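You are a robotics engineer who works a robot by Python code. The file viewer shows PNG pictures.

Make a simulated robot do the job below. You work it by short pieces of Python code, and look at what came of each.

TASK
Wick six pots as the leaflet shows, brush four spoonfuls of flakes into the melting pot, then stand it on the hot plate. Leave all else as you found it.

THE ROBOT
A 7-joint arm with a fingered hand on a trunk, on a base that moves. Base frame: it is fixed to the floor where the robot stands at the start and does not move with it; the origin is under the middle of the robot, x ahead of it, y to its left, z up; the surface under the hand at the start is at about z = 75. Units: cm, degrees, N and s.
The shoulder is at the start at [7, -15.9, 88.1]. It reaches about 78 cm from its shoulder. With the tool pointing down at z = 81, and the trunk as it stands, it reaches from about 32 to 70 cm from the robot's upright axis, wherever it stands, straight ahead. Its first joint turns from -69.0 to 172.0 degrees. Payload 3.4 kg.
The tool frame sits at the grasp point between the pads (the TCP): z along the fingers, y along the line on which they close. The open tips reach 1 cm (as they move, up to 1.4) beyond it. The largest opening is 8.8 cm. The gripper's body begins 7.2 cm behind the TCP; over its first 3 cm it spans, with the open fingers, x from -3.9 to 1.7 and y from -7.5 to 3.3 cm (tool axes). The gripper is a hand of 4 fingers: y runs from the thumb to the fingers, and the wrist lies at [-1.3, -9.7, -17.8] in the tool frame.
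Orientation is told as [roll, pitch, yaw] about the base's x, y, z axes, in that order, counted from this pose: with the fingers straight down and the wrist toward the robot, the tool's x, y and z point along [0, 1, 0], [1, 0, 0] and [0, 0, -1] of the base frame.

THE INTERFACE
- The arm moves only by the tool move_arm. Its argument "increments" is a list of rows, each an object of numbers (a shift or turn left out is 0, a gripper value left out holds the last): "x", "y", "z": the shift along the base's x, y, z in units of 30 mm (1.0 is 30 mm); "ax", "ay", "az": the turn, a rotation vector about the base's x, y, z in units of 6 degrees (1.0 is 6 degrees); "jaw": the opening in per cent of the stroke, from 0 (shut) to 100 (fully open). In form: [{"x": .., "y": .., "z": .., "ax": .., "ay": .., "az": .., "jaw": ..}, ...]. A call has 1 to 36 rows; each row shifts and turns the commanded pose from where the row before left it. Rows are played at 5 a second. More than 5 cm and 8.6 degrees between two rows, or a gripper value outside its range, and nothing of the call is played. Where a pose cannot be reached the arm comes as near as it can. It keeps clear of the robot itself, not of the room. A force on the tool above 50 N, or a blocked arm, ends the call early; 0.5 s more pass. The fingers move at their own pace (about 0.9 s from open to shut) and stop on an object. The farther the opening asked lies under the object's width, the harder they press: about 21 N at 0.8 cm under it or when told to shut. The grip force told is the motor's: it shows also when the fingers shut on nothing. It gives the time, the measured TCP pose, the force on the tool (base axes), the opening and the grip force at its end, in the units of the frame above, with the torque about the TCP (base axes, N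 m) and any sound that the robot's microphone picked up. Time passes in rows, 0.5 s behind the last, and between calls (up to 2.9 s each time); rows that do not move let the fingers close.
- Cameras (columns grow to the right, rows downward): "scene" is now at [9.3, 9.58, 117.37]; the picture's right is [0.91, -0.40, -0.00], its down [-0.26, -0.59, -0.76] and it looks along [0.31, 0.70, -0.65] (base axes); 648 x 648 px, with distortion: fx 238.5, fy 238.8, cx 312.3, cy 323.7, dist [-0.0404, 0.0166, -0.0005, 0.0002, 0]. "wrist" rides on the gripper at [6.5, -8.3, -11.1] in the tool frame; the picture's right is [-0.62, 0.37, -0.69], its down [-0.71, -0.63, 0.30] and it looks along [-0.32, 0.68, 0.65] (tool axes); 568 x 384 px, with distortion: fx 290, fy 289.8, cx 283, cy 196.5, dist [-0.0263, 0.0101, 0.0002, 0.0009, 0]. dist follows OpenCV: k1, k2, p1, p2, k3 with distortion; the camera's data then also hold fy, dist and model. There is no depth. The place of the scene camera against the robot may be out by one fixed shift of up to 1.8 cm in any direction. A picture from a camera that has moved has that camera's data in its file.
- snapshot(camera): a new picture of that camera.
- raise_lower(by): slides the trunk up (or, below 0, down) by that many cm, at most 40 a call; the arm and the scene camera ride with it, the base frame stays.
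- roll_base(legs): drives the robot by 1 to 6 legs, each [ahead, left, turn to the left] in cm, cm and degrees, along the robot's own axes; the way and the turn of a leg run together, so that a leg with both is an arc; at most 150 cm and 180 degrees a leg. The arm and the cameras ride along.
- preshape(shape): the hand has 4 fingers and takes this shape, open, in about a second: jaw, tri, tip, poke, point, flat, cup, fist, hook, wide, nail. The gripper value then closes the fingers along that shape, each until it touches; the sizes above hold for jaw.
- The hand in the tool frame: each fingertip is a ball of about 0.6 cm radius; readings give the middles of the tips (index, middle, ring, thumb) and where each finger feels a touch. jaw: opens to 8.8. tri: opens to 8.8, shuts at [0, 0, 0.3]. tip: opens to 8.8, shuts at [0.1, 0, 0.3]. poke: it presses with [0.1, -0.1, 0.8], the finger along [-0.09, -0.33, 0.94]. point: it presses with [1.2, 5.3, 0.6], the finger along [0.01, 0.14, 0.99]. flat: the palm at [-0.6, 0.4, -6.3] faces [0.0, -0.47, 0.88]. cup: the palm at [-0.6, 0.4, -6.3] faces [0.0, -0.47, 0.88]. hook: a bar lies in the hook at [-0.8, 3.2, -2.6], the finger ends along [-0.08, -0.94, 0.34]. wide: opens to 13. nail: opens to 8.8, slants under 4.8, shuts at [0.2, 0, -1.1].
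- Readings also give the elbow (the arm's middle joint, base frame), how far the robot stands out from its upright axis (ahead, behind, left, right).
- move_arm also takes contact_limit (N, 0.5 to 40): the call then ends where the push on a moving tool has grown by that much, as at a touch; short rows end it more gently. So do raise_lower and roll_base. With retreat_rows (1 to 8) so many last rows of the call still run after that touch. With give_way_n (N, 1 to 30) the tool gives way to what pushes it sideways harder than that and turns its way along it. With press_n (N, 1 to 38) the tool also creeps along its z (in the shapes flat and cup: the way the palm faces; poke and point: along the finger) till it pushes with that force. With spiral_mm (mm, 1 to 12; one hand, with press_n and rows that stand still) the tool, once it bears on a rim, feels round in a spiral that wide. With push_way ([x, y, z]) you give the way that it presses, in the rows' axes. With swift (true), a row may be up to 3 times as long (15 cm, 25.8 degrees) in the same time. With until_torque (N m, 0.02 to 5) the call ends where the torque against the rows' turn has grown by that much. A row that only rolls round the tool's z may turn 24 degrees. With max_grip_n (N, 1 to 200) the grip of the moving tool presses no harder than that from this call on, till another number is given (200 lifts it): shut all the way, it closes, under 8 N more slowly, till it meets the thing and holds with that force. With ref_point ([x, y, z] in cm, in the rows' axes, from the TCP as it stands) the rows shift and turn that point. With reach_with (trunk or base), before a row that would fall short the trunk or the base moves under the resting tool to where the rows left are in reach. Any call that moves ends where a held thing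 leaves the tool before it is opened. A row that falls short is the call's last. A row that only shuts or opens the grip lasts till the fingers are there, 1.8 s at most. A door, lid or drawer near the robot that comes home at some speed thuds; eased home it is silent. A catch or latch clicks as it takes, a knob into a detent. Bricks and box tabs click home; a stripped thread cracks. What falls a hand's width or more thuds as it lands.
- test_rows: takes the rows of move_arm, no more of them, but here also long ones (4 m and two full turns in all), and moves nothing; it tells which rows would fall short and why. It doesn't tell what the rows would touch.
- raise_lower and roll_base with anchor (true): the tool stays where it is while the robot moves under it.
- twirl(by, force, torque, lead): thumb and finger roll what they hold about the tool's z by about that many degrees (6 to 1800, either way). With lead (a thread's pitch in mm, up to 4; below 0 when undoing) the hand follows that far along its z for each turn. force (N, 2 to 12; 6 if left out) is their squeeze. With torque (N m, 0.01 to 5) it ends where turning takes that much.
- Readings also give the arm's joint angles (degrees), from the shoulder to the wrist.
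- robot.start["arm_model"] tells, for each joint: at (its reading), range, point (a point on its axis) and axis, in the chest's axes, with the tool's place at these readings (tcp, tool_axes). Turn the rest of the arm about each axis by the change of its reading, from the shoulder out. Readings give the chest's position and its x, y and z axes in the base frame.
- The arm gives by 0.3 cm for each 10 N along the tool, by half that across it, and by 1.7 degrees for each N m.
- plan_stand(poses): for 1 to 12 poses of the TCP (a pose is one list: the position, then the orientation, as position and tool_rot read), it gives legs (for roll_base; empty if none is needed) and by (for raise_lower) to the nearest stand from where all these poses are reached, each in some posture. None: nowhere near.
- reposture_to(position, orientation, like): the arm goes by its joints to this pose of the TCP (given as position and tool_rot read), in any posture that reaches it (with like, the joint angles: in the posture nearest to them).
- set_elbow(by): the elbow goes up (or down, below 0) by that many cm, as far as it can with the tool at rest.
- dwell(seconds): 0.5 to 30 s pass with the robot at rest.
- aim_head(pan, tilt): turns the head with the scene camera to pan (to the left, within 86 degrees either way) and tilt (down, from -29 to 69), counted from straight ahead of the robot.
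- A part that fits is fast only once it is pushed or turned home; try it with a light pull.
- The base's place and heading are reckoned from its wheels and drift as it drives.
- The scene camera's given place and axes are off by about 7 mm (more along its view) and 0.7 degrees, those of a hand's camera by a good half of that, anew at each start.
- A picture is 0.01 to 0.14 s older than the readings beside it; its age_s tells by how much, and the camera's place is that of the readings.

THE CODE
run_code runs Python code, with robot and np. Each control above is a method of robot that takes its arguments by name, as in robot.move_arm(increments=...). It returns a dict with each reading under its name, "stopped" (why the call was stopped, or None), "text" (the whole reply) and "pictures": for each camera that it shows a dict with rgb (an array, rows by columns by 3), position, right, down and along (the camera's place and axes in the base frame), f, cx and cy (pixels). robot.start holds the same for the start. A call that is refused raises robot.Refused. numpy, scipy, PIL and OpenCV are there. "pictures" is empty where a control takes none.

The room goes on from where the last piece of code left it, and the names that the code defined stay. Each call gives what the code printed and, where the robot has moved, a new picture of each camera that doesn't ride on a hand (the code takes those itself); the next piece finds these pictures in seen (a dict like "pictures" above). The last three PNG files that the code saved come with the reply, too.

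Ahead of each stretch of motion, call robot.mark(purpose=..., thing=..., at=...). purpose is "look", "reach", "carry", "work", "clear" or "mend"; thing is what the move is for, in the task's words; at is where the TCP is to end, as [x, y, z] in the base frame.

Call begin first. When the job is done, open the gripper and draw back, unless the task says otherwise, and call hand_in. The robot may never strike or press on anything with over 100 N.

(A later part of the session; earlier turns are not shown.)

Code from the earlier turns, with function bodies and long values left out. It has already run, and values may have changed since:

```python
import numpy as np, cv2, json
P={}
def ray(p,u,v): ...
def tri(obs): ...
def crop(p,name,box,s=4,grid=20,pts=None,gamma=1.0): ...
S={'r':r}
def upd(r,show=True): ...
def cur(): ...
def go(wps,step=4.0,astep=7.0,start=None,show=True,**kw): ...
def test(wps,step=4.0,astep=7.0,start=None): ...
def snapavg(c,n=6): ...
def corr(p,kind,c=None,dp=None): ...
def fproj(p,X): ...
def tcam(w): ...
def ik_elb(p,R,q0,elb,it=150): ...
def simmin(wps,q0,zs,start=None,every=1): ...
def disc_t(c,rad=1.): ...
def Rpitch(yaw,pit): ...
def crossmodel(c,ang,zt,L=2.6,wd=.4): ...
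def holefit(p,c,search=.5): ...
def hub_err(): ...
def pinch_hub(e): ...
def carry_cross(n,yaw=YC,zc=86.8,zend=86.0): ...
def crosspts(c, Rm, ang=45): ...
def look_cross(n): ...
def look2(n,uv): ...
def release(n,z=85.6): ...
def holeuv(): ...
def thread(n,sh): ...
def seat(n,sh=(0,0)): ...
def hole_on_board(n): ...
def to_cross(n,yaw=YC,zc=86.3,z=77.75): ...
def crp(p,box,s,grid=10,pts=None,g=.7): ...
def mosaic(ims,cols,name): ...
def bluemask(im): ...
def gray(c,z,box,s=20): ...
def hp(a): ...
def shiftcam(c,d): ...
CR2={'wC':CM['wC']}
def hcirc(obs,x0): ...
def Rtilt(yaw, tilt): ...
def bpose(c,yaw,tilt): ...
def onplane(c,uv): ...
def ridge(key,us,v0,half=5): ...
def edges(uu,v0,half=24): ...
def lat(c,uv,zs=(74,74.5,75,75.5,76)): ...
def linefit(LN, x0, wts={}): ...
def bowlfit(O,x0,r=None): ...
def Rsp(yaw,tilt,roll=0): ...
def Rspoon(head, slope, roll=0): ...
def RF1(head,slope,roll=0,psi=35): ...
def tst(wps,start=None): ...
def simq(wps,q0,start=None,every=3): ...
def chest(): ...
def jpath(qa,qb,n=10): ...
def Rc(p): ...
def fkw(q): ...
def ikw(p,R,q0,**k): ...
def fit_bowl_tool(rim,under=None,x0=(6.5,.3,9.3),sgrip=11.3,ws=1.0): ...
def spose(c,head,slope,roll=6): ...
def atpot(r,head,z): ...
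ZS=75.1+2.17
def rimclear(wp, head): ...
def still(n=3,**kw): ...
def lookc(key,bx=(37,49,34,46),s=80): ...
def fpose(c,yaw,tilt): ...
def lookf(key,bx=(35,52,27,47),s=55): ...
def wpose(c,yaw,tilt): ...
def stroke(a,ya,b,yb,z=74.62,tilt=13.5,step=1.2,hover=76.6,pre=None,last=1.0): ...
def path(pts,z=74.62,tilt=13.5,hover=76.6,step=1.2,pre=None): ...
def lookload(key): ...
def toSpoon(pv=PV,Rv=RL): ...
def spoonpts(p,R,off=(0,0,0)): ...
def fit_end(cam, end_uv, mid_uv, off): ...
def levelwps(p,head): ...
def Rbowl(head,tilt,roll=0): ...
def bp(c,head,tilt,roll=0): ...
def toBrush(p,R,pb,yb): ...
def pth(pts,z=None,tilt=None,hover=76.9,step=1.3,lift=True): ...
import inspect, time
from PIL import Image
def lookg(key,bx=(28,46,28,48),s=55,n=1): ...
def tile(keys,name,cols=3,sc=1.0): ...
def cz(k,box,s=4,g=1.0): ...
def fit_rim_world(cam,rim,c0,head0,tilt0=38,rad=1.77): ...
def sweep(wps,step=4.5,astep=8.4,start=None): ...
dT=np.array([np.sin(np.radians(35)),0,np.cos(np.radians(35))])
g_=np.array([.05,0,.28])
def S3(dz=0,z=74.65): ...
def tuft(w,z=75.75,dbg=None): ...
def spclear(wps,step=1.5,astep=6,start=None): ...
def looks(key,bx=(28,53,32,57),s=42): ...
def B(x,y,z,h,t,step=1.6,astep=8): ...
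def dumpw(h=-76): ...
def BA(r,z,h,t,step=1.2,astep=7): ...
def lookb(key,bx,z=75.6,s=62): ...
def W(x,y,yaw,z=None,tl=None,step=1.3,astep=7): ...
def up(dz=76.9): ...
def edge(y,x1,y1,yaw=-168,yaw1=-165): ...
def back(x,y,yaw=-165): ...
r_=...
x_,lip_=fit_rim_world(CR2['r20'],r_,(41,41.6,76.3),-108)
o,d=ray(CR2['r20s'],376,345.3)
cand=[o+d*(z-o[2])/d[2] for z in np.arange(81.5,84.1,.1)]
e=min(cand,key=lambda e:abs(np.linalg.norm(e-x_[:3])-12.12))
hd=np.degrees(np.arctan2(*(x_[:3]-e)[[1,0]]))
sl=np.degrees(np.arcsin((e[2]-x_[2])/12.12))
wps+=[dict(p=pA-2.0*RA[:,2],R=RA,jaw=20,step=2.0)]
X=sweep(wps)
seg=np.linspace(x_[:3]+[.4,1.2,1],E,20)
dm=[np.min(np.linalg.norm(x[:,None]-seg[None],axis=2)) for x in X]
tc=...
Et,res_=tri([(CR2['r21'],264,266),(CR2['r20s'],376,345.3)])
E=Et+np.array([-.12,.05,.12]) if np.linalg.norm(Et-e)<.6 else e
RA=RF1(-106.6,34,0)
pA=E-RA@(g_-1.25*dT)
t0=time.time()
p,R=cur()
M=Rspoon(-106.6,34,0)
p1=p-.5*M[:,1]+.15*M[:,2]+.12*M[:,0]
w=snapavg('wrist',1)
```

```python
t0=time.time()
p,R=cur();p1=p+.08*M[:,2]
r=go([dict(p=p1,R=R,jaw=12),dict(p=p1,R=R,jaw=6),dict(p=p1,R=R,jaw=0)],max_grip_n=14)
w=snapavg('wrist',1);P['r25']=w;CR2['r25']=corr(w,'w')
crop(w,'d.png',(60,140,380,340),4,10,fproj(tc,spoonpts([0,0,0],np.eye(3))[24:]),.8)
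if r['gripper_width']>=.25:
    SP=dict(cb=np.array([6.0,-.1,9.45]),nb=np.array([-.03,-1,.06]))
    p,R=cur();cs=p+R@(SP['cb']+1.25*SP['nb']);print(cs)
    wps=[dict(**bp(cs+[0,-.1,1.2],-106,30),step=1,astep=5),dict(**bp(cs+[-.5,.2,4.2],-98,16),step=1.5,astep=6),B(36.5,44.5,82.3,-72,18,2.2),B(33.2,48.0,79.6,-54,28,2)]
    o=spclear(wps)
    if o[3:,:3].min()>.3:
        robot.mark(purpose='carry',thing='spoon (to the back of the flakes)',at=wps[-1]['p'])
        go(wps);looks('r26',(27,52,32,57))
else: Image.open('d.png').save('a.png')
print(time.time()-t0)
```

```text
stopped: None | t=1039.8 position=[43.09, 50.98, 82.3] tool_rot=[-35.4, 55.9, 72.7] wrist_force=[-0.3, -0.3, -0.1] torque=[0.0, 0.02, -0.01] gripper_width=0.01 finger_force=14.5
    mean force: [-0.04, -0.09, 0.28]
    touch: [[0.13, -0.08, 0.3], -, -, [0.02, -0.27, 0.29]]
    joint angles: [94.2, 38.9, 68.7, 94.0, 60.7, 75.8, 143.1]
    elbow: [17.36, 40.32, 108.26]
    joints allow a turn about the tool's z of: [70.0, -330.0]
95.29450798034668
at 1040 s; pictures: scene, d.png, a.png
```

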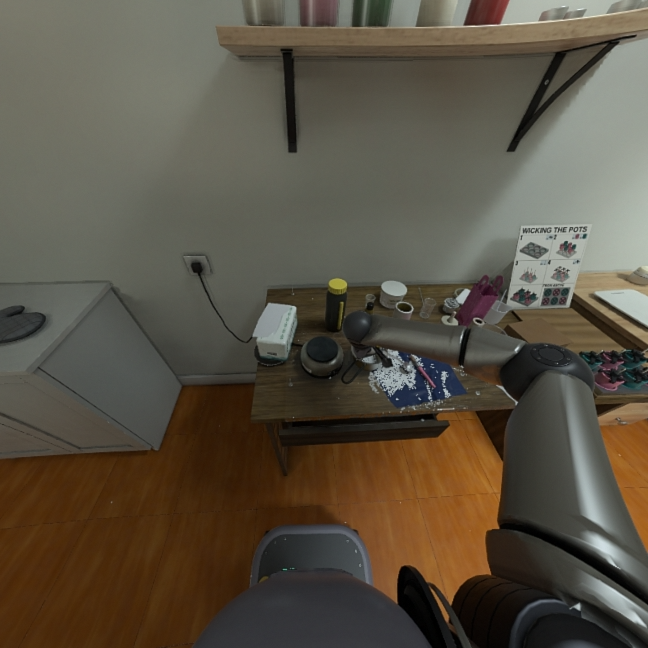

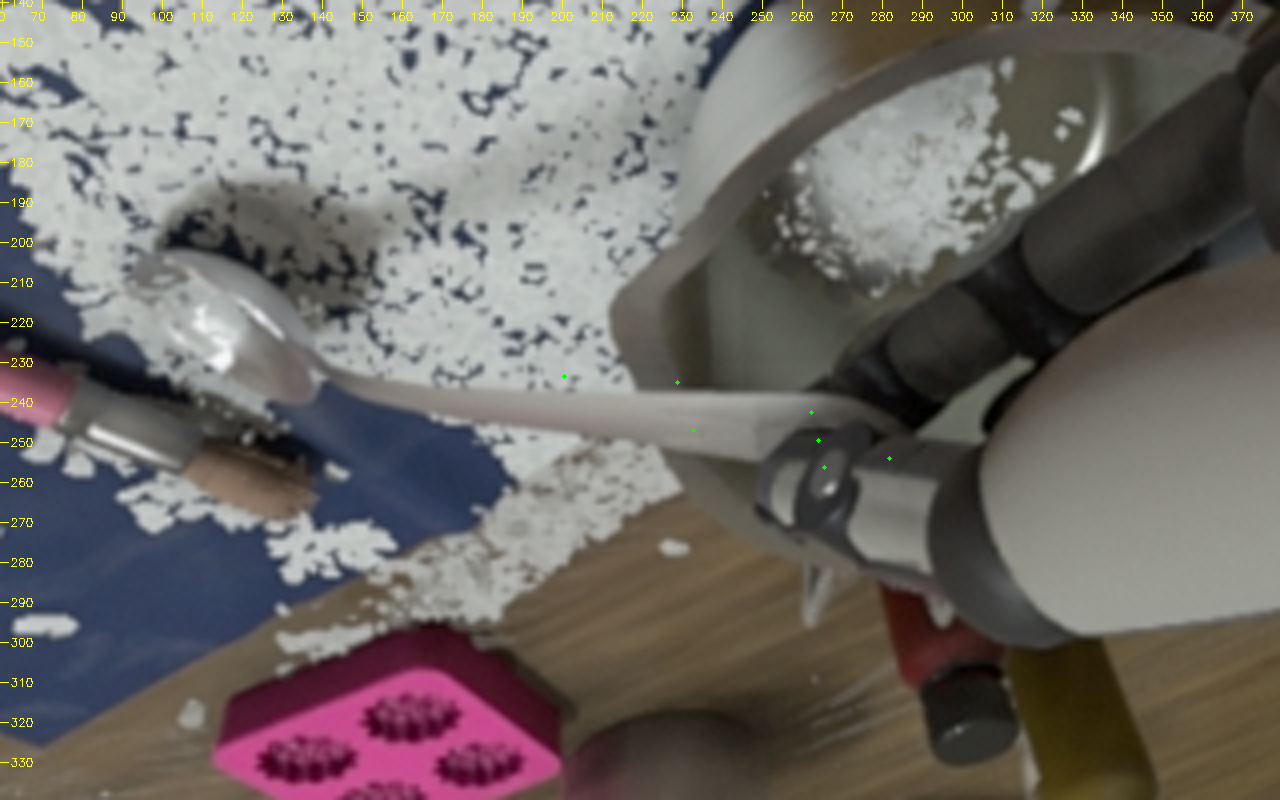

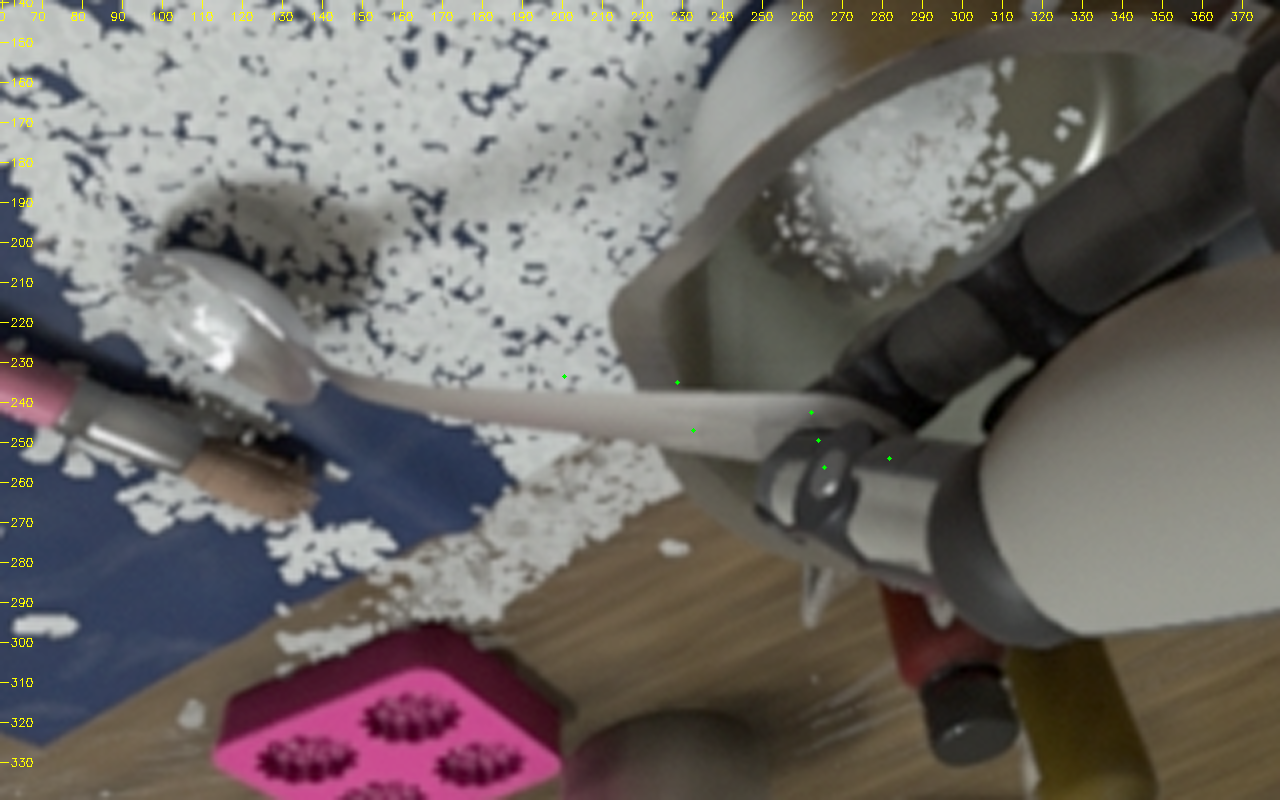

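```python
t0=time.time()
SP=dict(cb=np.array([5.95,-.15,9.5]),nb=np.array([-.03,-1,.06]))
p,R=cur();cs=p+R@(SP['cb']+1.25*SP['nb']);print(cs)
wps=[dict(**bp(cs+[0,-.1,1.2],-106,30),step=1,astep=5),dict(**bp(cs+[-.5,.2,4.2],-98,16),step=1.5,astep=6),B(36.5,44.5,82.3,-72,18,2.2),B(33.2,48.0,79.6,-54,28,2)]
o=spclear(wps)
if o[3:,:3].min()>.2:
    robot.mark(purpose='carry',thing='spoon (to the back of the flakes)',at=wps[-1]['p'])
    go(wps);looks('r26',(27,52,32,57))
print(time.time()-t0)
```

```text
[40.79 41.14 77.16]
handle [-0.2 -0.   0.1  0.4  0.8  1.   1.7  2.8  3.8  4.6  5.2  5.8  6.6  7.6]
bowl [6.  6.  5.7 5.5 5.3 5.  4.6 4.4 4.1 4.  4.1 4.4 4.9 5.8]
hand [ 1.3  1.2  0.6 -0.1 -0.3 -0.3  0.5  1.   1.7  2.7  4.1  5.8  6.5  7.4] zmin 80.0
0.010496139526367188
at 1040 s; pictures: none, as the robot has not moved
```

```python
t0=time.time()
wps=[dict(**bp(cs+[0,-.1,1.5],-106,31),step=1,astep=5),dict(**bp(cs+[-.6,.2,4.9],-98,21),step=1.7,astep=6),B(36.5,44.5,82.3,-72,22,2.2),B(33.2,48.0,79.6,-54,28,2)]
o=spclear(wps)
if o[3:,:3].min()>.2:
    robot.mark(purpose='carry',thing='spoon (to the back of the flakes)',at=wps[-1]['p'])
    go(wps);looks('r26',(27,52,32,57))
print(time.time()-t0)
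```

```text
handle [-0.   0.3  0.8  1.4  2.   2.1  2.5  3.2  4.   4.7  5.2  5.8  6.6  7.6]
bowl [6.  5.8 5.5 5.3 5.2 4.9 4.6 4.3 4.1 4.  4.1 4.4 4.9 5.8]
hand [1.5 1.7 1.4 1.3 1.5 1.5 2.  2.5 2.9 3.6 4.6 6.  6.6 7.4] zmin 80.7
stopped: None | t=1043.6 position=[28.32, 56.35, 83.54] tool_rot=[-38.5, 65.1, 114.8] wrist_force=[0.4, -0.6, 0.6] torque=[0.05, 0.0, 0.03] gripper_width=0.01 finger_force=13.9
    touch: [[0.07, 0.0, 0.28], -, -, [0.13, -0.22, 0.17]]
    joint angles: [103.9, 56.1, 52.4, 143.7, 35.8, 75.5, 133.1]
    elbow: [11.1, 33.88, 110.13]
    out of reach, approached as far as the arm can: row 14 (row 14: joint 4 at its end (1 is at the shoulder); short by 1.6 cm and 4.0 degrees)
    joints allow a turn about the tool's z of: [0.0, -160.0]
51.37781262397766
at 1044 s; pictures: scene, a.png, b.png, c.png
```

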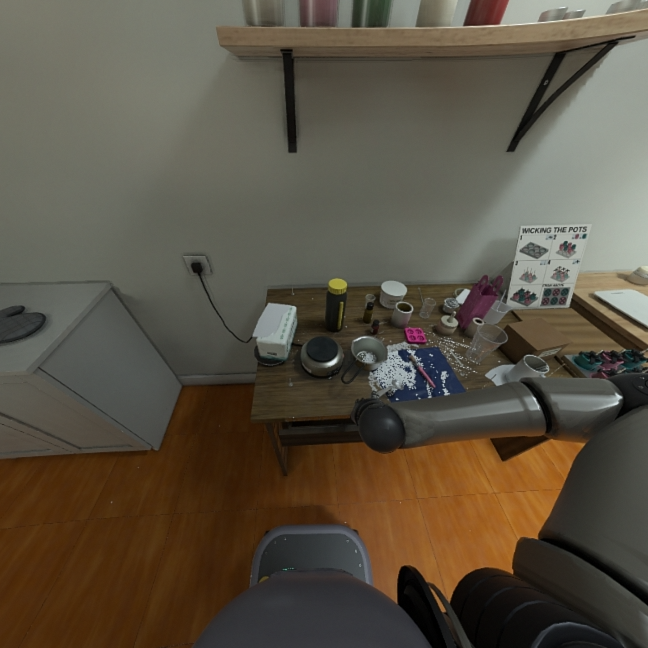

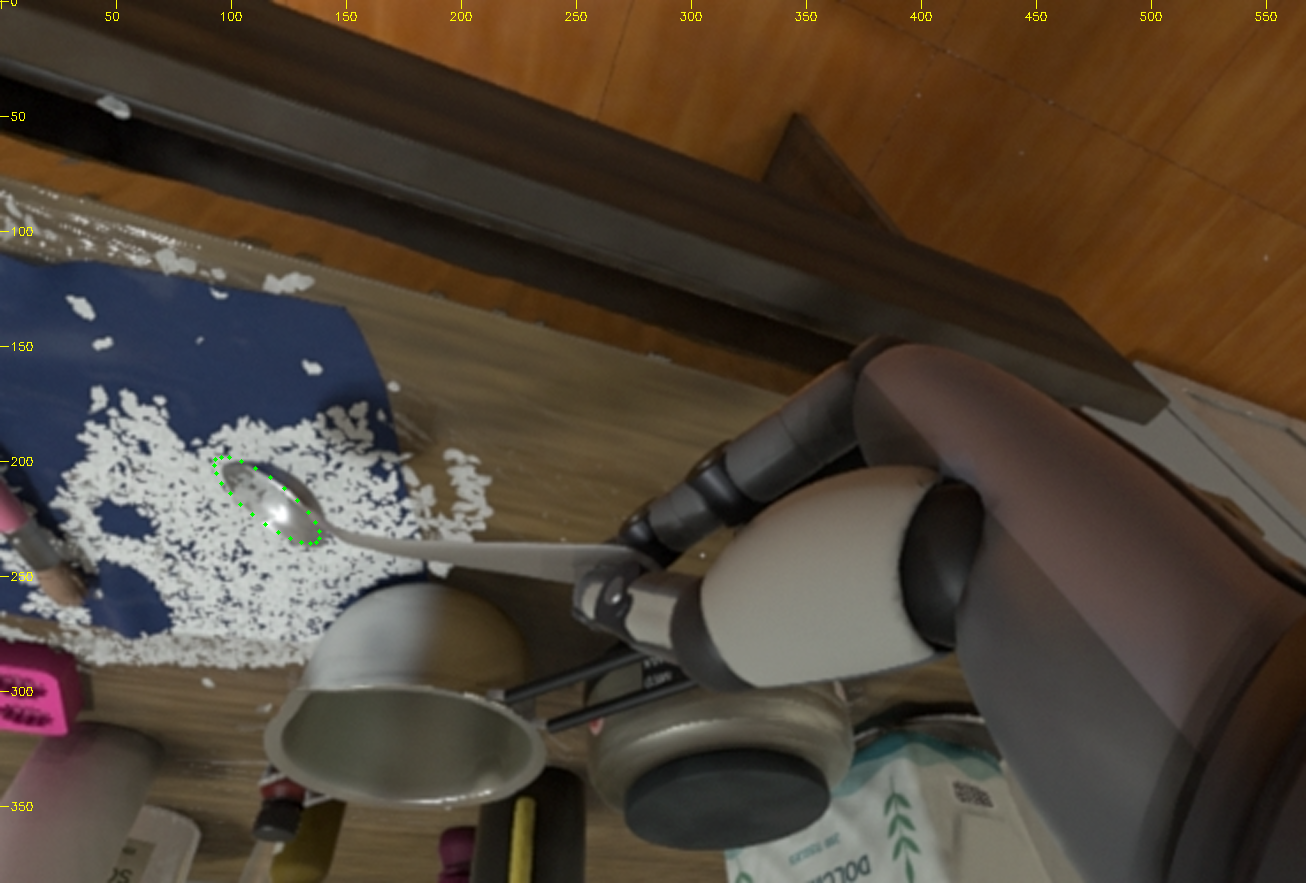

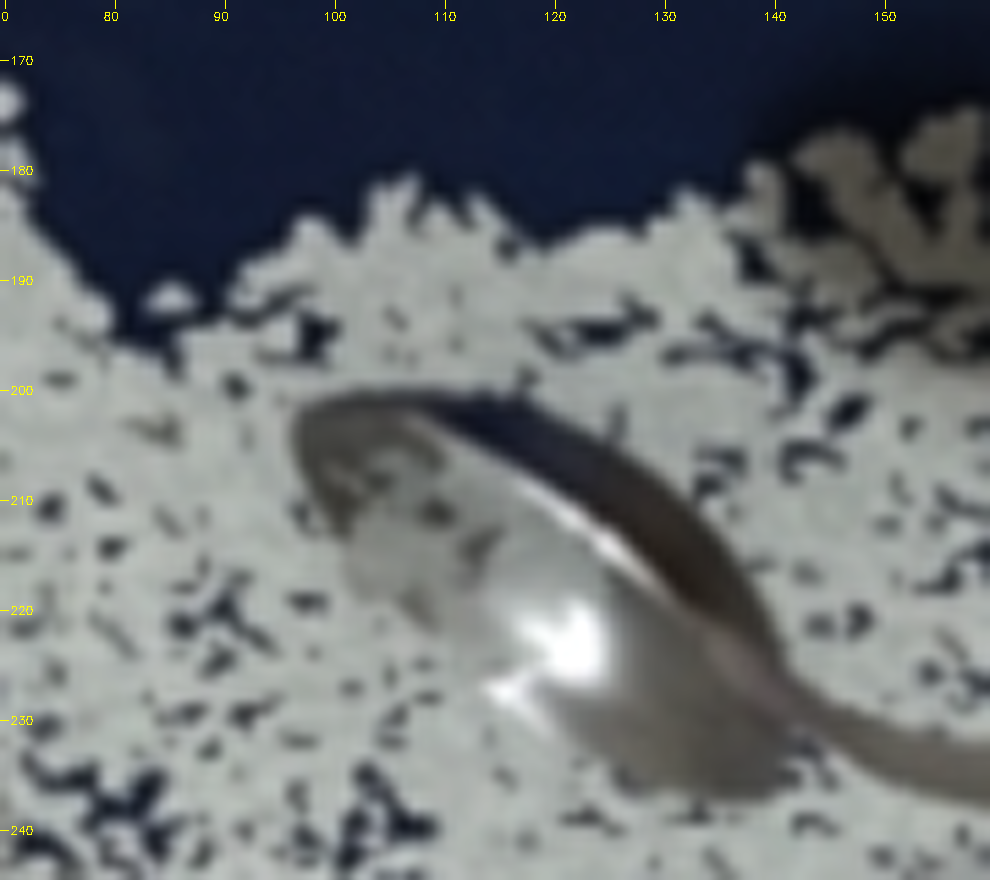

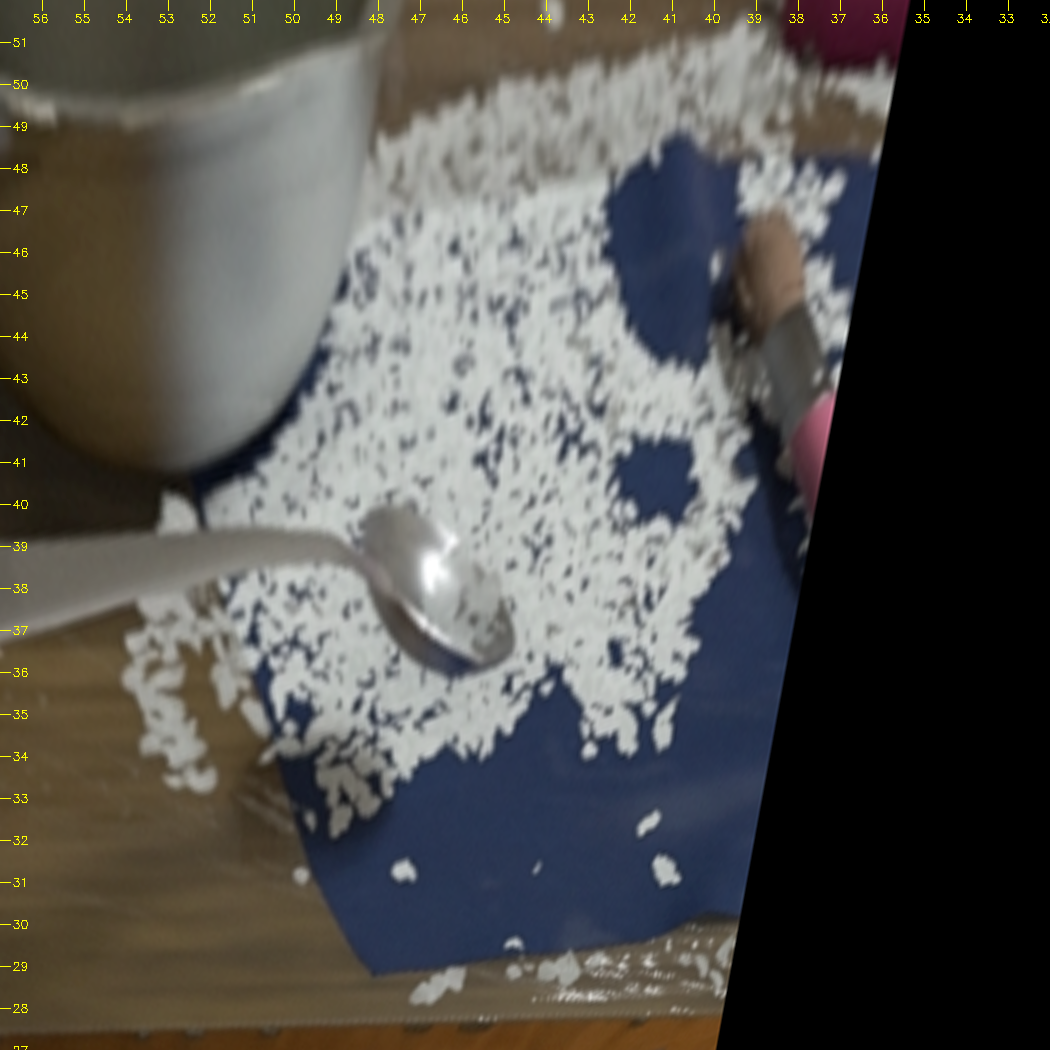

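```python
t0=time.time()
c_,n_=fit_bowl_tool([(96.3,204),(99,201),(106,201.5),(116,207.5),(126,215),(135,223),(141,231),(141,235.5),(136,237.3),(127,235),(117,228),(107,220),(99,211.5)],sgrip=11.0)
SP=dict(cb=c_,nb=n_);SPh=dict(SP)
zc=ZS-.35
for x0,h0 in ((32.6,-56),(33.0,-58),(33.5,-60)):
    wps=[B(x0+.3,48.7,ZS+.9,h0-3,43),B(x0,48.8,zc,h0,48,.6),B(36.3,45.4,zc,-52,47),B(38.6,42.4,zc,-60,45),B(39.5,40.7,zc,-70,42,1.2),B(39.8,39.9,zc+.1,-72,24,2,7),B(39.9,39.8,78.5,-72,8,2,7.5),B(40,40.2,81.2,-72,-3,2.5,8)]
    t=test(wps)
    if 'every row' in t['text']: break
o=spclear(wps)
if 'every row' in t['text'] and o[:,:3].min()>.5 and o[:,3].min()>75.2:
    robot.mark(purpose='work',thing='fill the spoon with the brushed flakes against the brush',at=wps[-1]['p'])
    go(wps);looks('r27',(27,52,32,57))
    crop(P['r27'],'b.png',(90,160,180,240),11,10,None,.8)
print(time.time()-t0)
```

```text
centre [ 5.71 -0.04  9.7 ] normal [-0.03 -1.    0.07] rms 0.32911663538411434 dist 11.002450363056324
22 every row is in reach
fingertips at the last pose, as now bent (base frame): [[36.8, 50.5, 78.6], [33.3, 54.5, 78.4], [33.8, 56.0, 78.5], [36.7, 50.7, 79.3]]
handle [7.2 7.3 7.5 7.8 7.8 7.1 6.5 5.9 5.3 4.8 4.3 3.9 3.5 3.1 2.9 2.7 2.8 3.  3.2 3.4 3.1 2.7]
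bowl [5.5 6.4 6.7 7.  6.5 6.  5.6 5.3 5.3 5.5 5.9 6.2 6.6 7.  7.4 7.7 7.9 7.9 7.8 7.7 7.2 6.9]
hand [6.6 6.8 7.1 7.3 7.4 7.5 7.6 7.7 7.3 6.3 5.4 4.7 4.  3.3 2.8 2.6 2.  2.4 3.2 3.2 3.1 2.9] zmin 74.4
25.74163579940796
at 1047 s; pictures: scene
```

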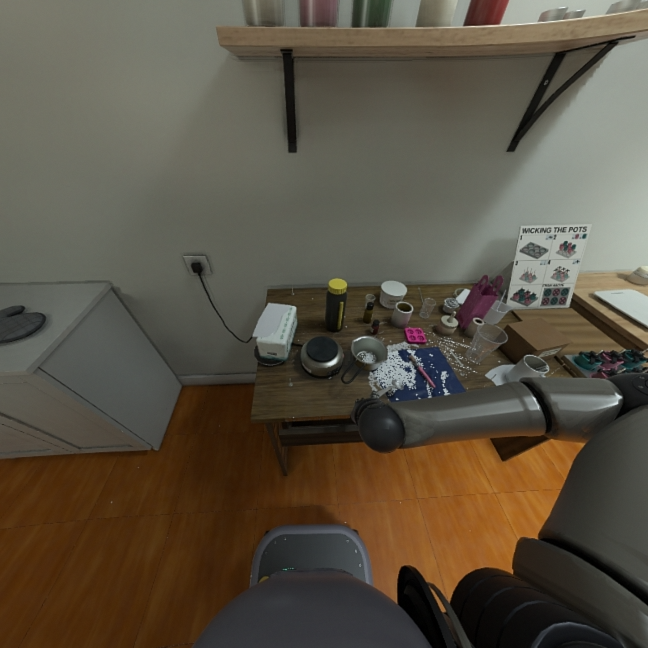

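```python
import inspect
zc=ZS-.35
wps=[B(32.9,48.7,ZS+.9,-59,43), B(32.6,48.8,zc,-56,48,.6), B(36.3,45.4,zc,-52,47), B(38.6,42.4,zc,-60,45), B(39.5,40.7,zc,-70,42,1.2), B(39.8,39.9,zc+.1,-72,26,2,7), B(39.9,39.8,79.2,-72,11,2,7.5), B(40,40.2,81.8,-72,-2,2.5,8)]
o=spclear(wps); print(o[:,3].round(1))
looks('pre3')
```

```text
handle [7.2 7.3 7.5 7.8 7.8 7.1 6.5 5.9 5.3 4.8 4.3 3.9 3.5 3.1 2.9 2.7 2.7 2.8 2.8 2.8 2.6 2.4]
bowl [5.5 6.4 6.7 7.  6.5 6.  5.6 5.3 5.3 5.5 5.9 6.2 6.6 7.  7.3 7.6 7.8 7.7 7.6 7.4 7.1 6.8]
hand [6.6 6.8 7.1 7.3 7.4 7.5 7.6 7.7 7.3 6.3 5.4 4.7 4.  3.3 2.8 2.6 2.  2.  2.3 2.9 2.8 2.7] zmin 75.3
[82.2 83.  82.8 82.6 82.5 82.5 82.5 82.4 82.3 82.2 82.1 81.9 81.7 81.5 80.4 79.3 78.1 77.7 77.1 76.5 75.9 75.3]
at 1050 s; pictures: a.png, b.png, c.png
```

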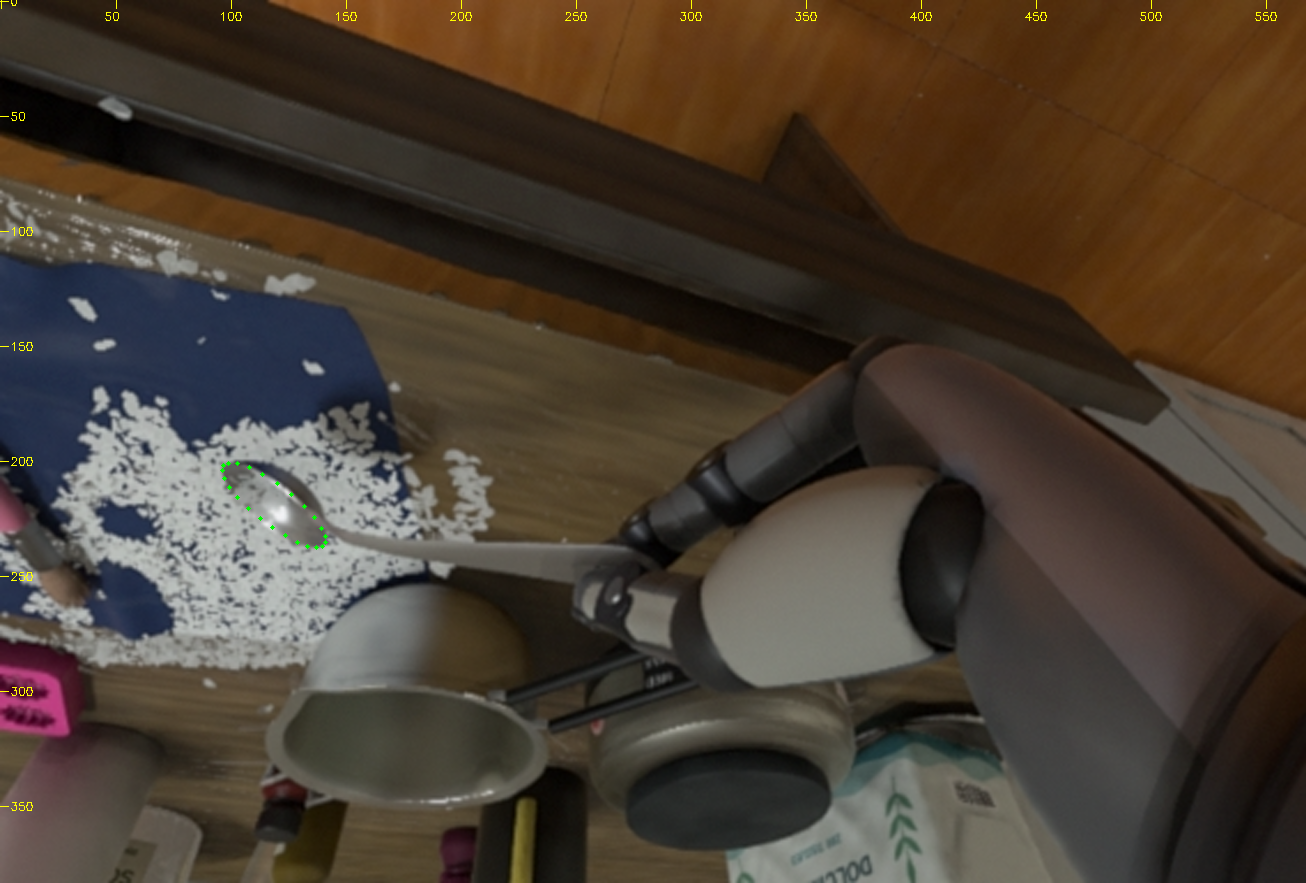

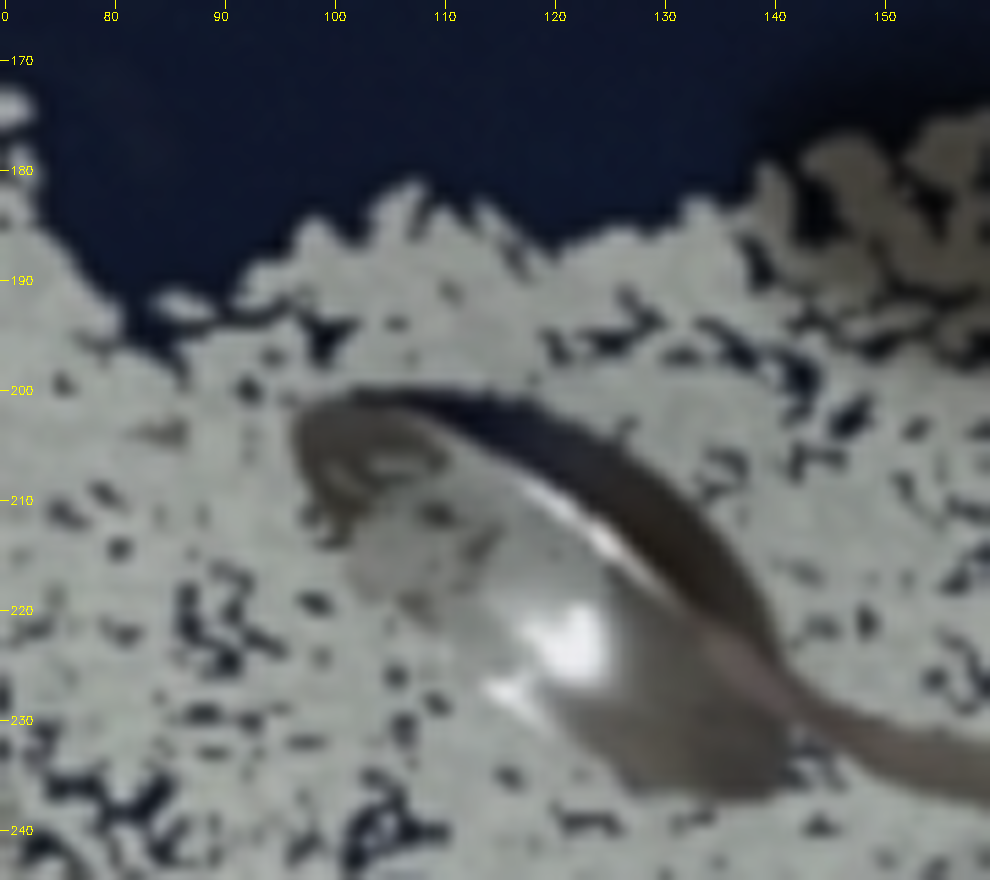

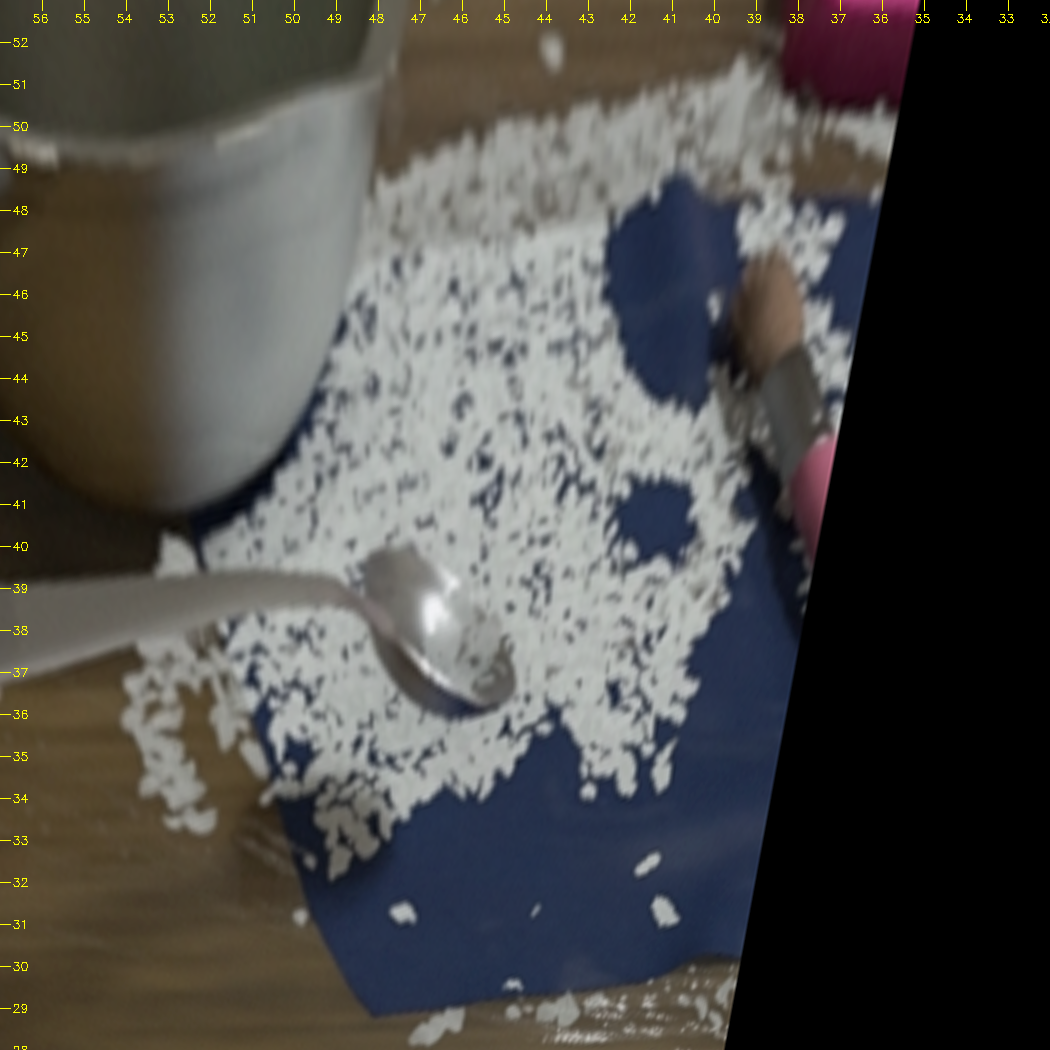

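```python
wps[-1]=B(40,40.2,82.2,-72,-2,2.5,8)
o=spclear(wps)
t=test(wps)
if 'every row' in t['text'] and o[:,3].min()>=75.3:
    robot.mark(purpose='work',thing='third spoonful of flakes',at=list(map(float,wps[-1]['p'])) if 'p' in wps[-1] else None)
    r=go(wps)
    looks('l3')
```

```text
handle [7.2 7.3 7.5 7.8 7.8 7.1 6.5 5.9 5.3 4.8 4.3 3.9 3.5 3.1 2.9 2.7 2.7 2.8 2.8 2.8 2.6 2.4]
bowl [5.5 6.4 6.7 7.  6.5 6.  5.6 5.3 5.3 5.5 5.9 6.2 6.6 7.  7.3 7.6 7.8 7.7 7.6 7.4 7.1 6.9]
hand [6.6 6.8 7.1 7.3 7.4 7.5 7.6 7.7 7.3 6.3 5.4 4.7 4.  3.3 2.8 2.6 2.  2.  2.3 2.9 2.7 2.5] zmin 75.7
22 every row is in reach
fingertips at the last pose, as now bent (base frame): [[36.7, 50.5, 79.8], [33.3, 54.6, 79.6], [33.8, 56.0, 79.8], [36.7, 50.7, 80.5]]
stopped: None | t=1058.1 position=[36.54, 50.73, 79.99] tool_rot=[-172.6, 84.1, -33.6] wrist_force=[0.3, -0.1, -0.4] torque=[0.0, -0.01, -0.01] gripper_width=0.01 finger_force=13.8
    touch: [[0.17, -0.02, 0.31], -, -, [0.12, -0.08, 0.17]]
    joint angles: [94.4, 32.9, 45.6, 114.7, 29.3, 93.4, 141.9]
    elbow: [18.73, 42.33, 107.04]
    joints allow a turn about the tool's z of: [50.0, -130.0]
at 1058 s; pictures: scene, a.png, b.png, c.png
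```

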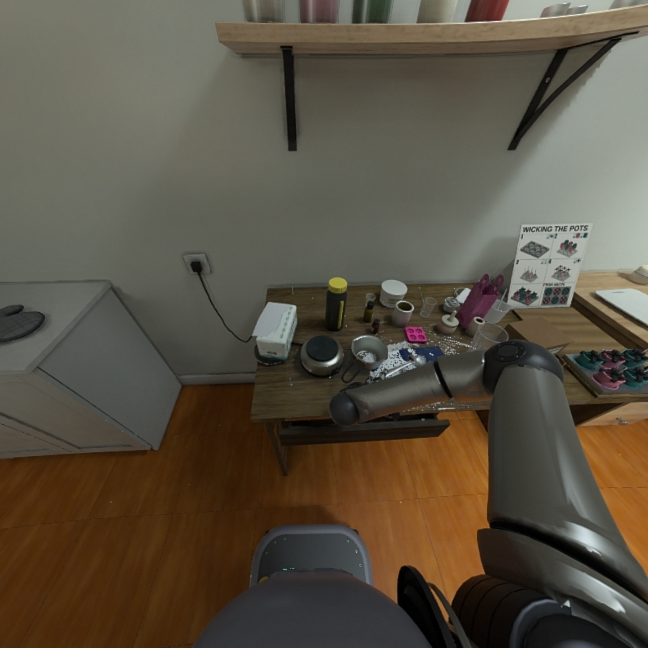

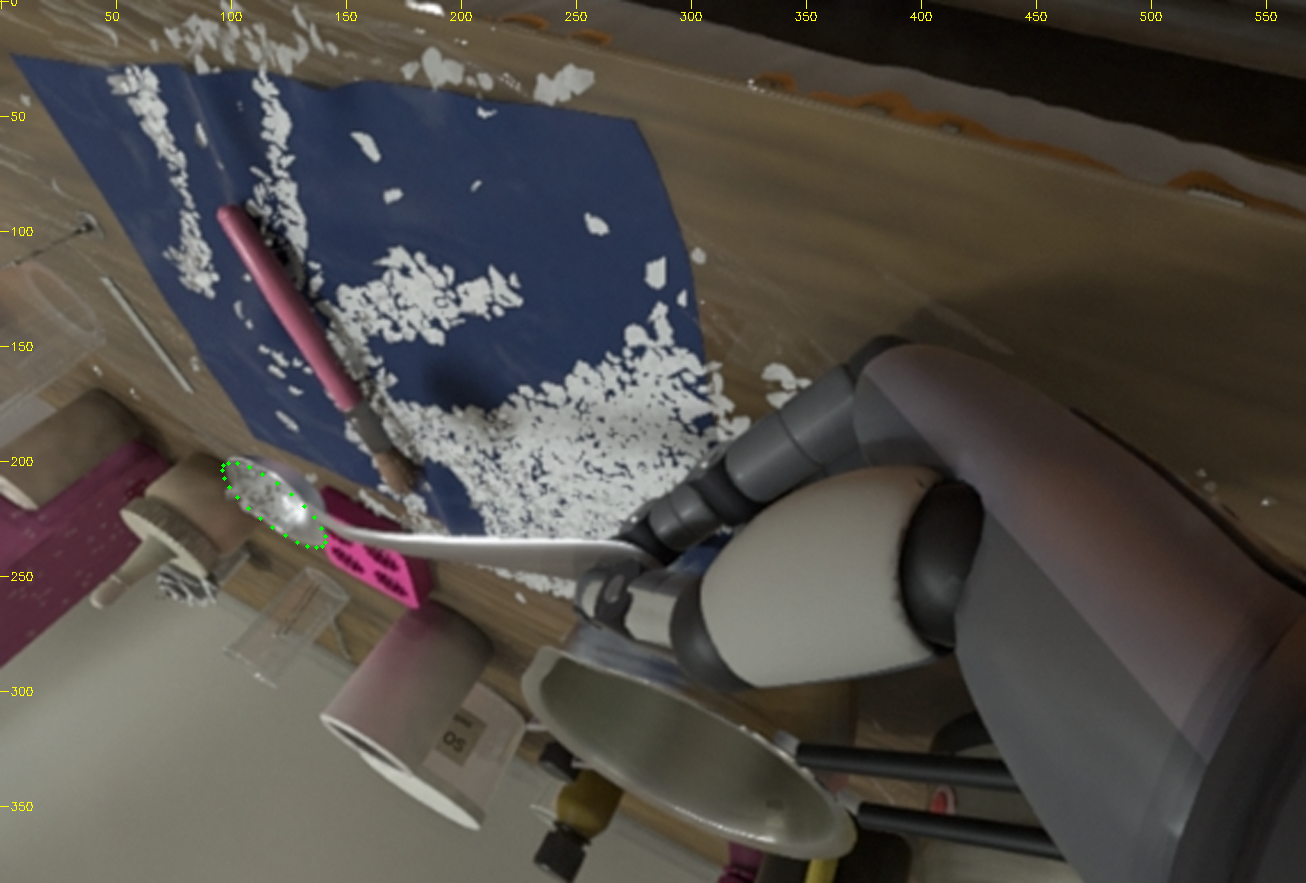

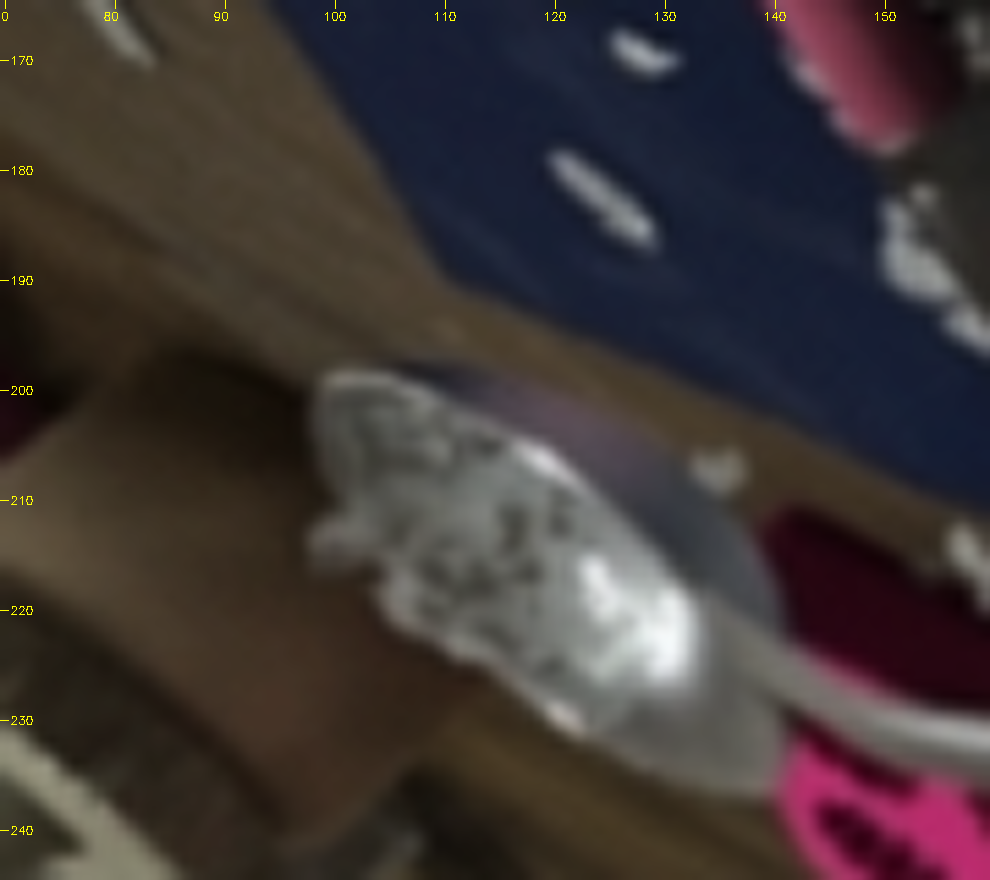

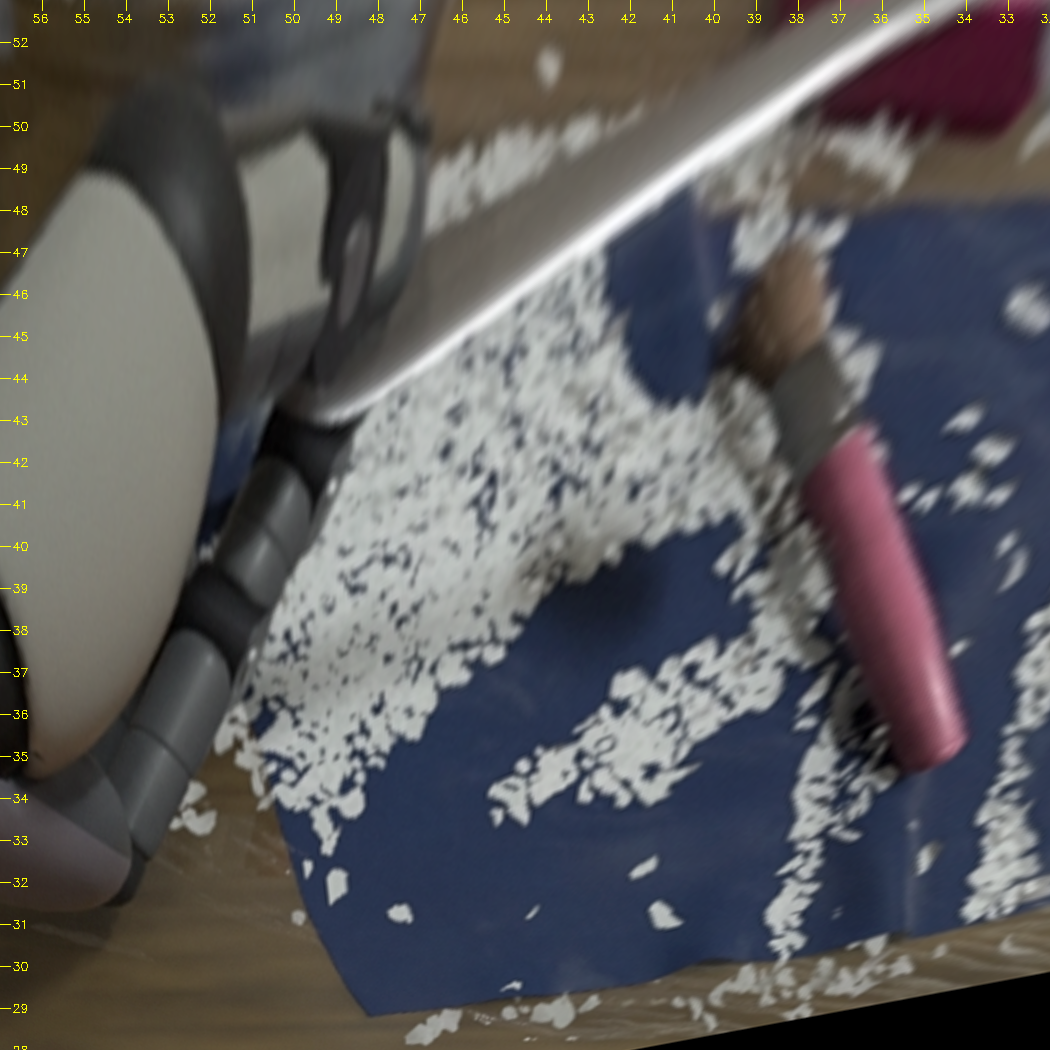

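```python
from PIL import Image, ImageDraw
keys=list(P.keys())[-48:]
tiles=[]
for k in keys:
    a=P[k]['rgb']
    if a.shape[:2]!=(384,568): continue
    im=Image.fromarray(a[165:265,70:170]).resize((200,200),Image.LANCZOS)
    ImageDraw.Draw(im).text((3,3),k,fill=(255,255,0))
    tiles.append(im)
n=len(tiles);W_=7;H_=(n+W_-1)//W_
sheet=Image.new('RGB',(200*W_,200*H_))
for i,t_ in enumerate(tiles): sheet.paste(t_,(200*(i%W_),200*(i//W_)))
sheet.save('a.png')
```

```text
at 1058 s; pictures: a.png
```

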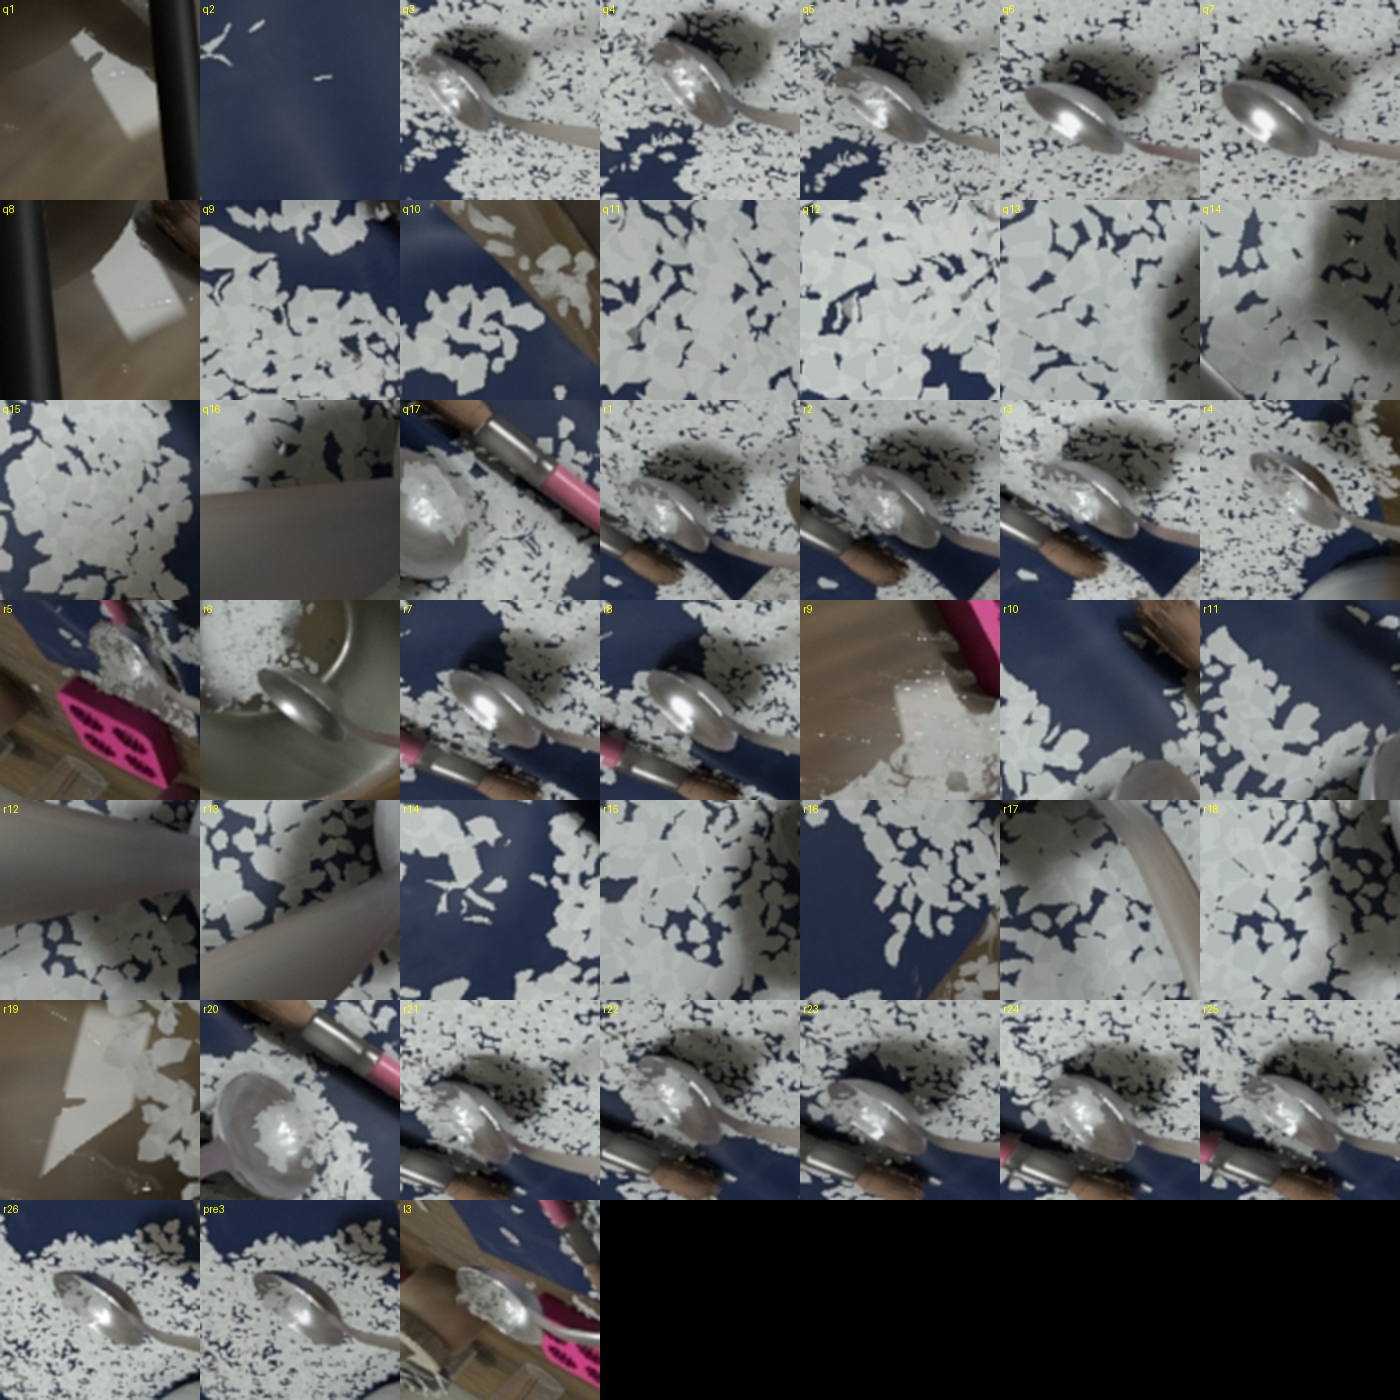

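```python
ims=[Image.fromarray(P[k]['rgb'][165:255,85:165]).resize((640,720),Image.BICUBIC) for k in ['r5','l3']]
sh=Image.new('RGB',(1280,720));sh.paste(ims[0],(0,0));sh.paste(ims[1],(640,0));sh.save('a.png')
s=seen['scene'];P['l3s']=s
crop(s,'b.png',(340,320,460,410),10,10,None,1.0)
```

```text
at 1058 s; pictures: a.png, b.png
```

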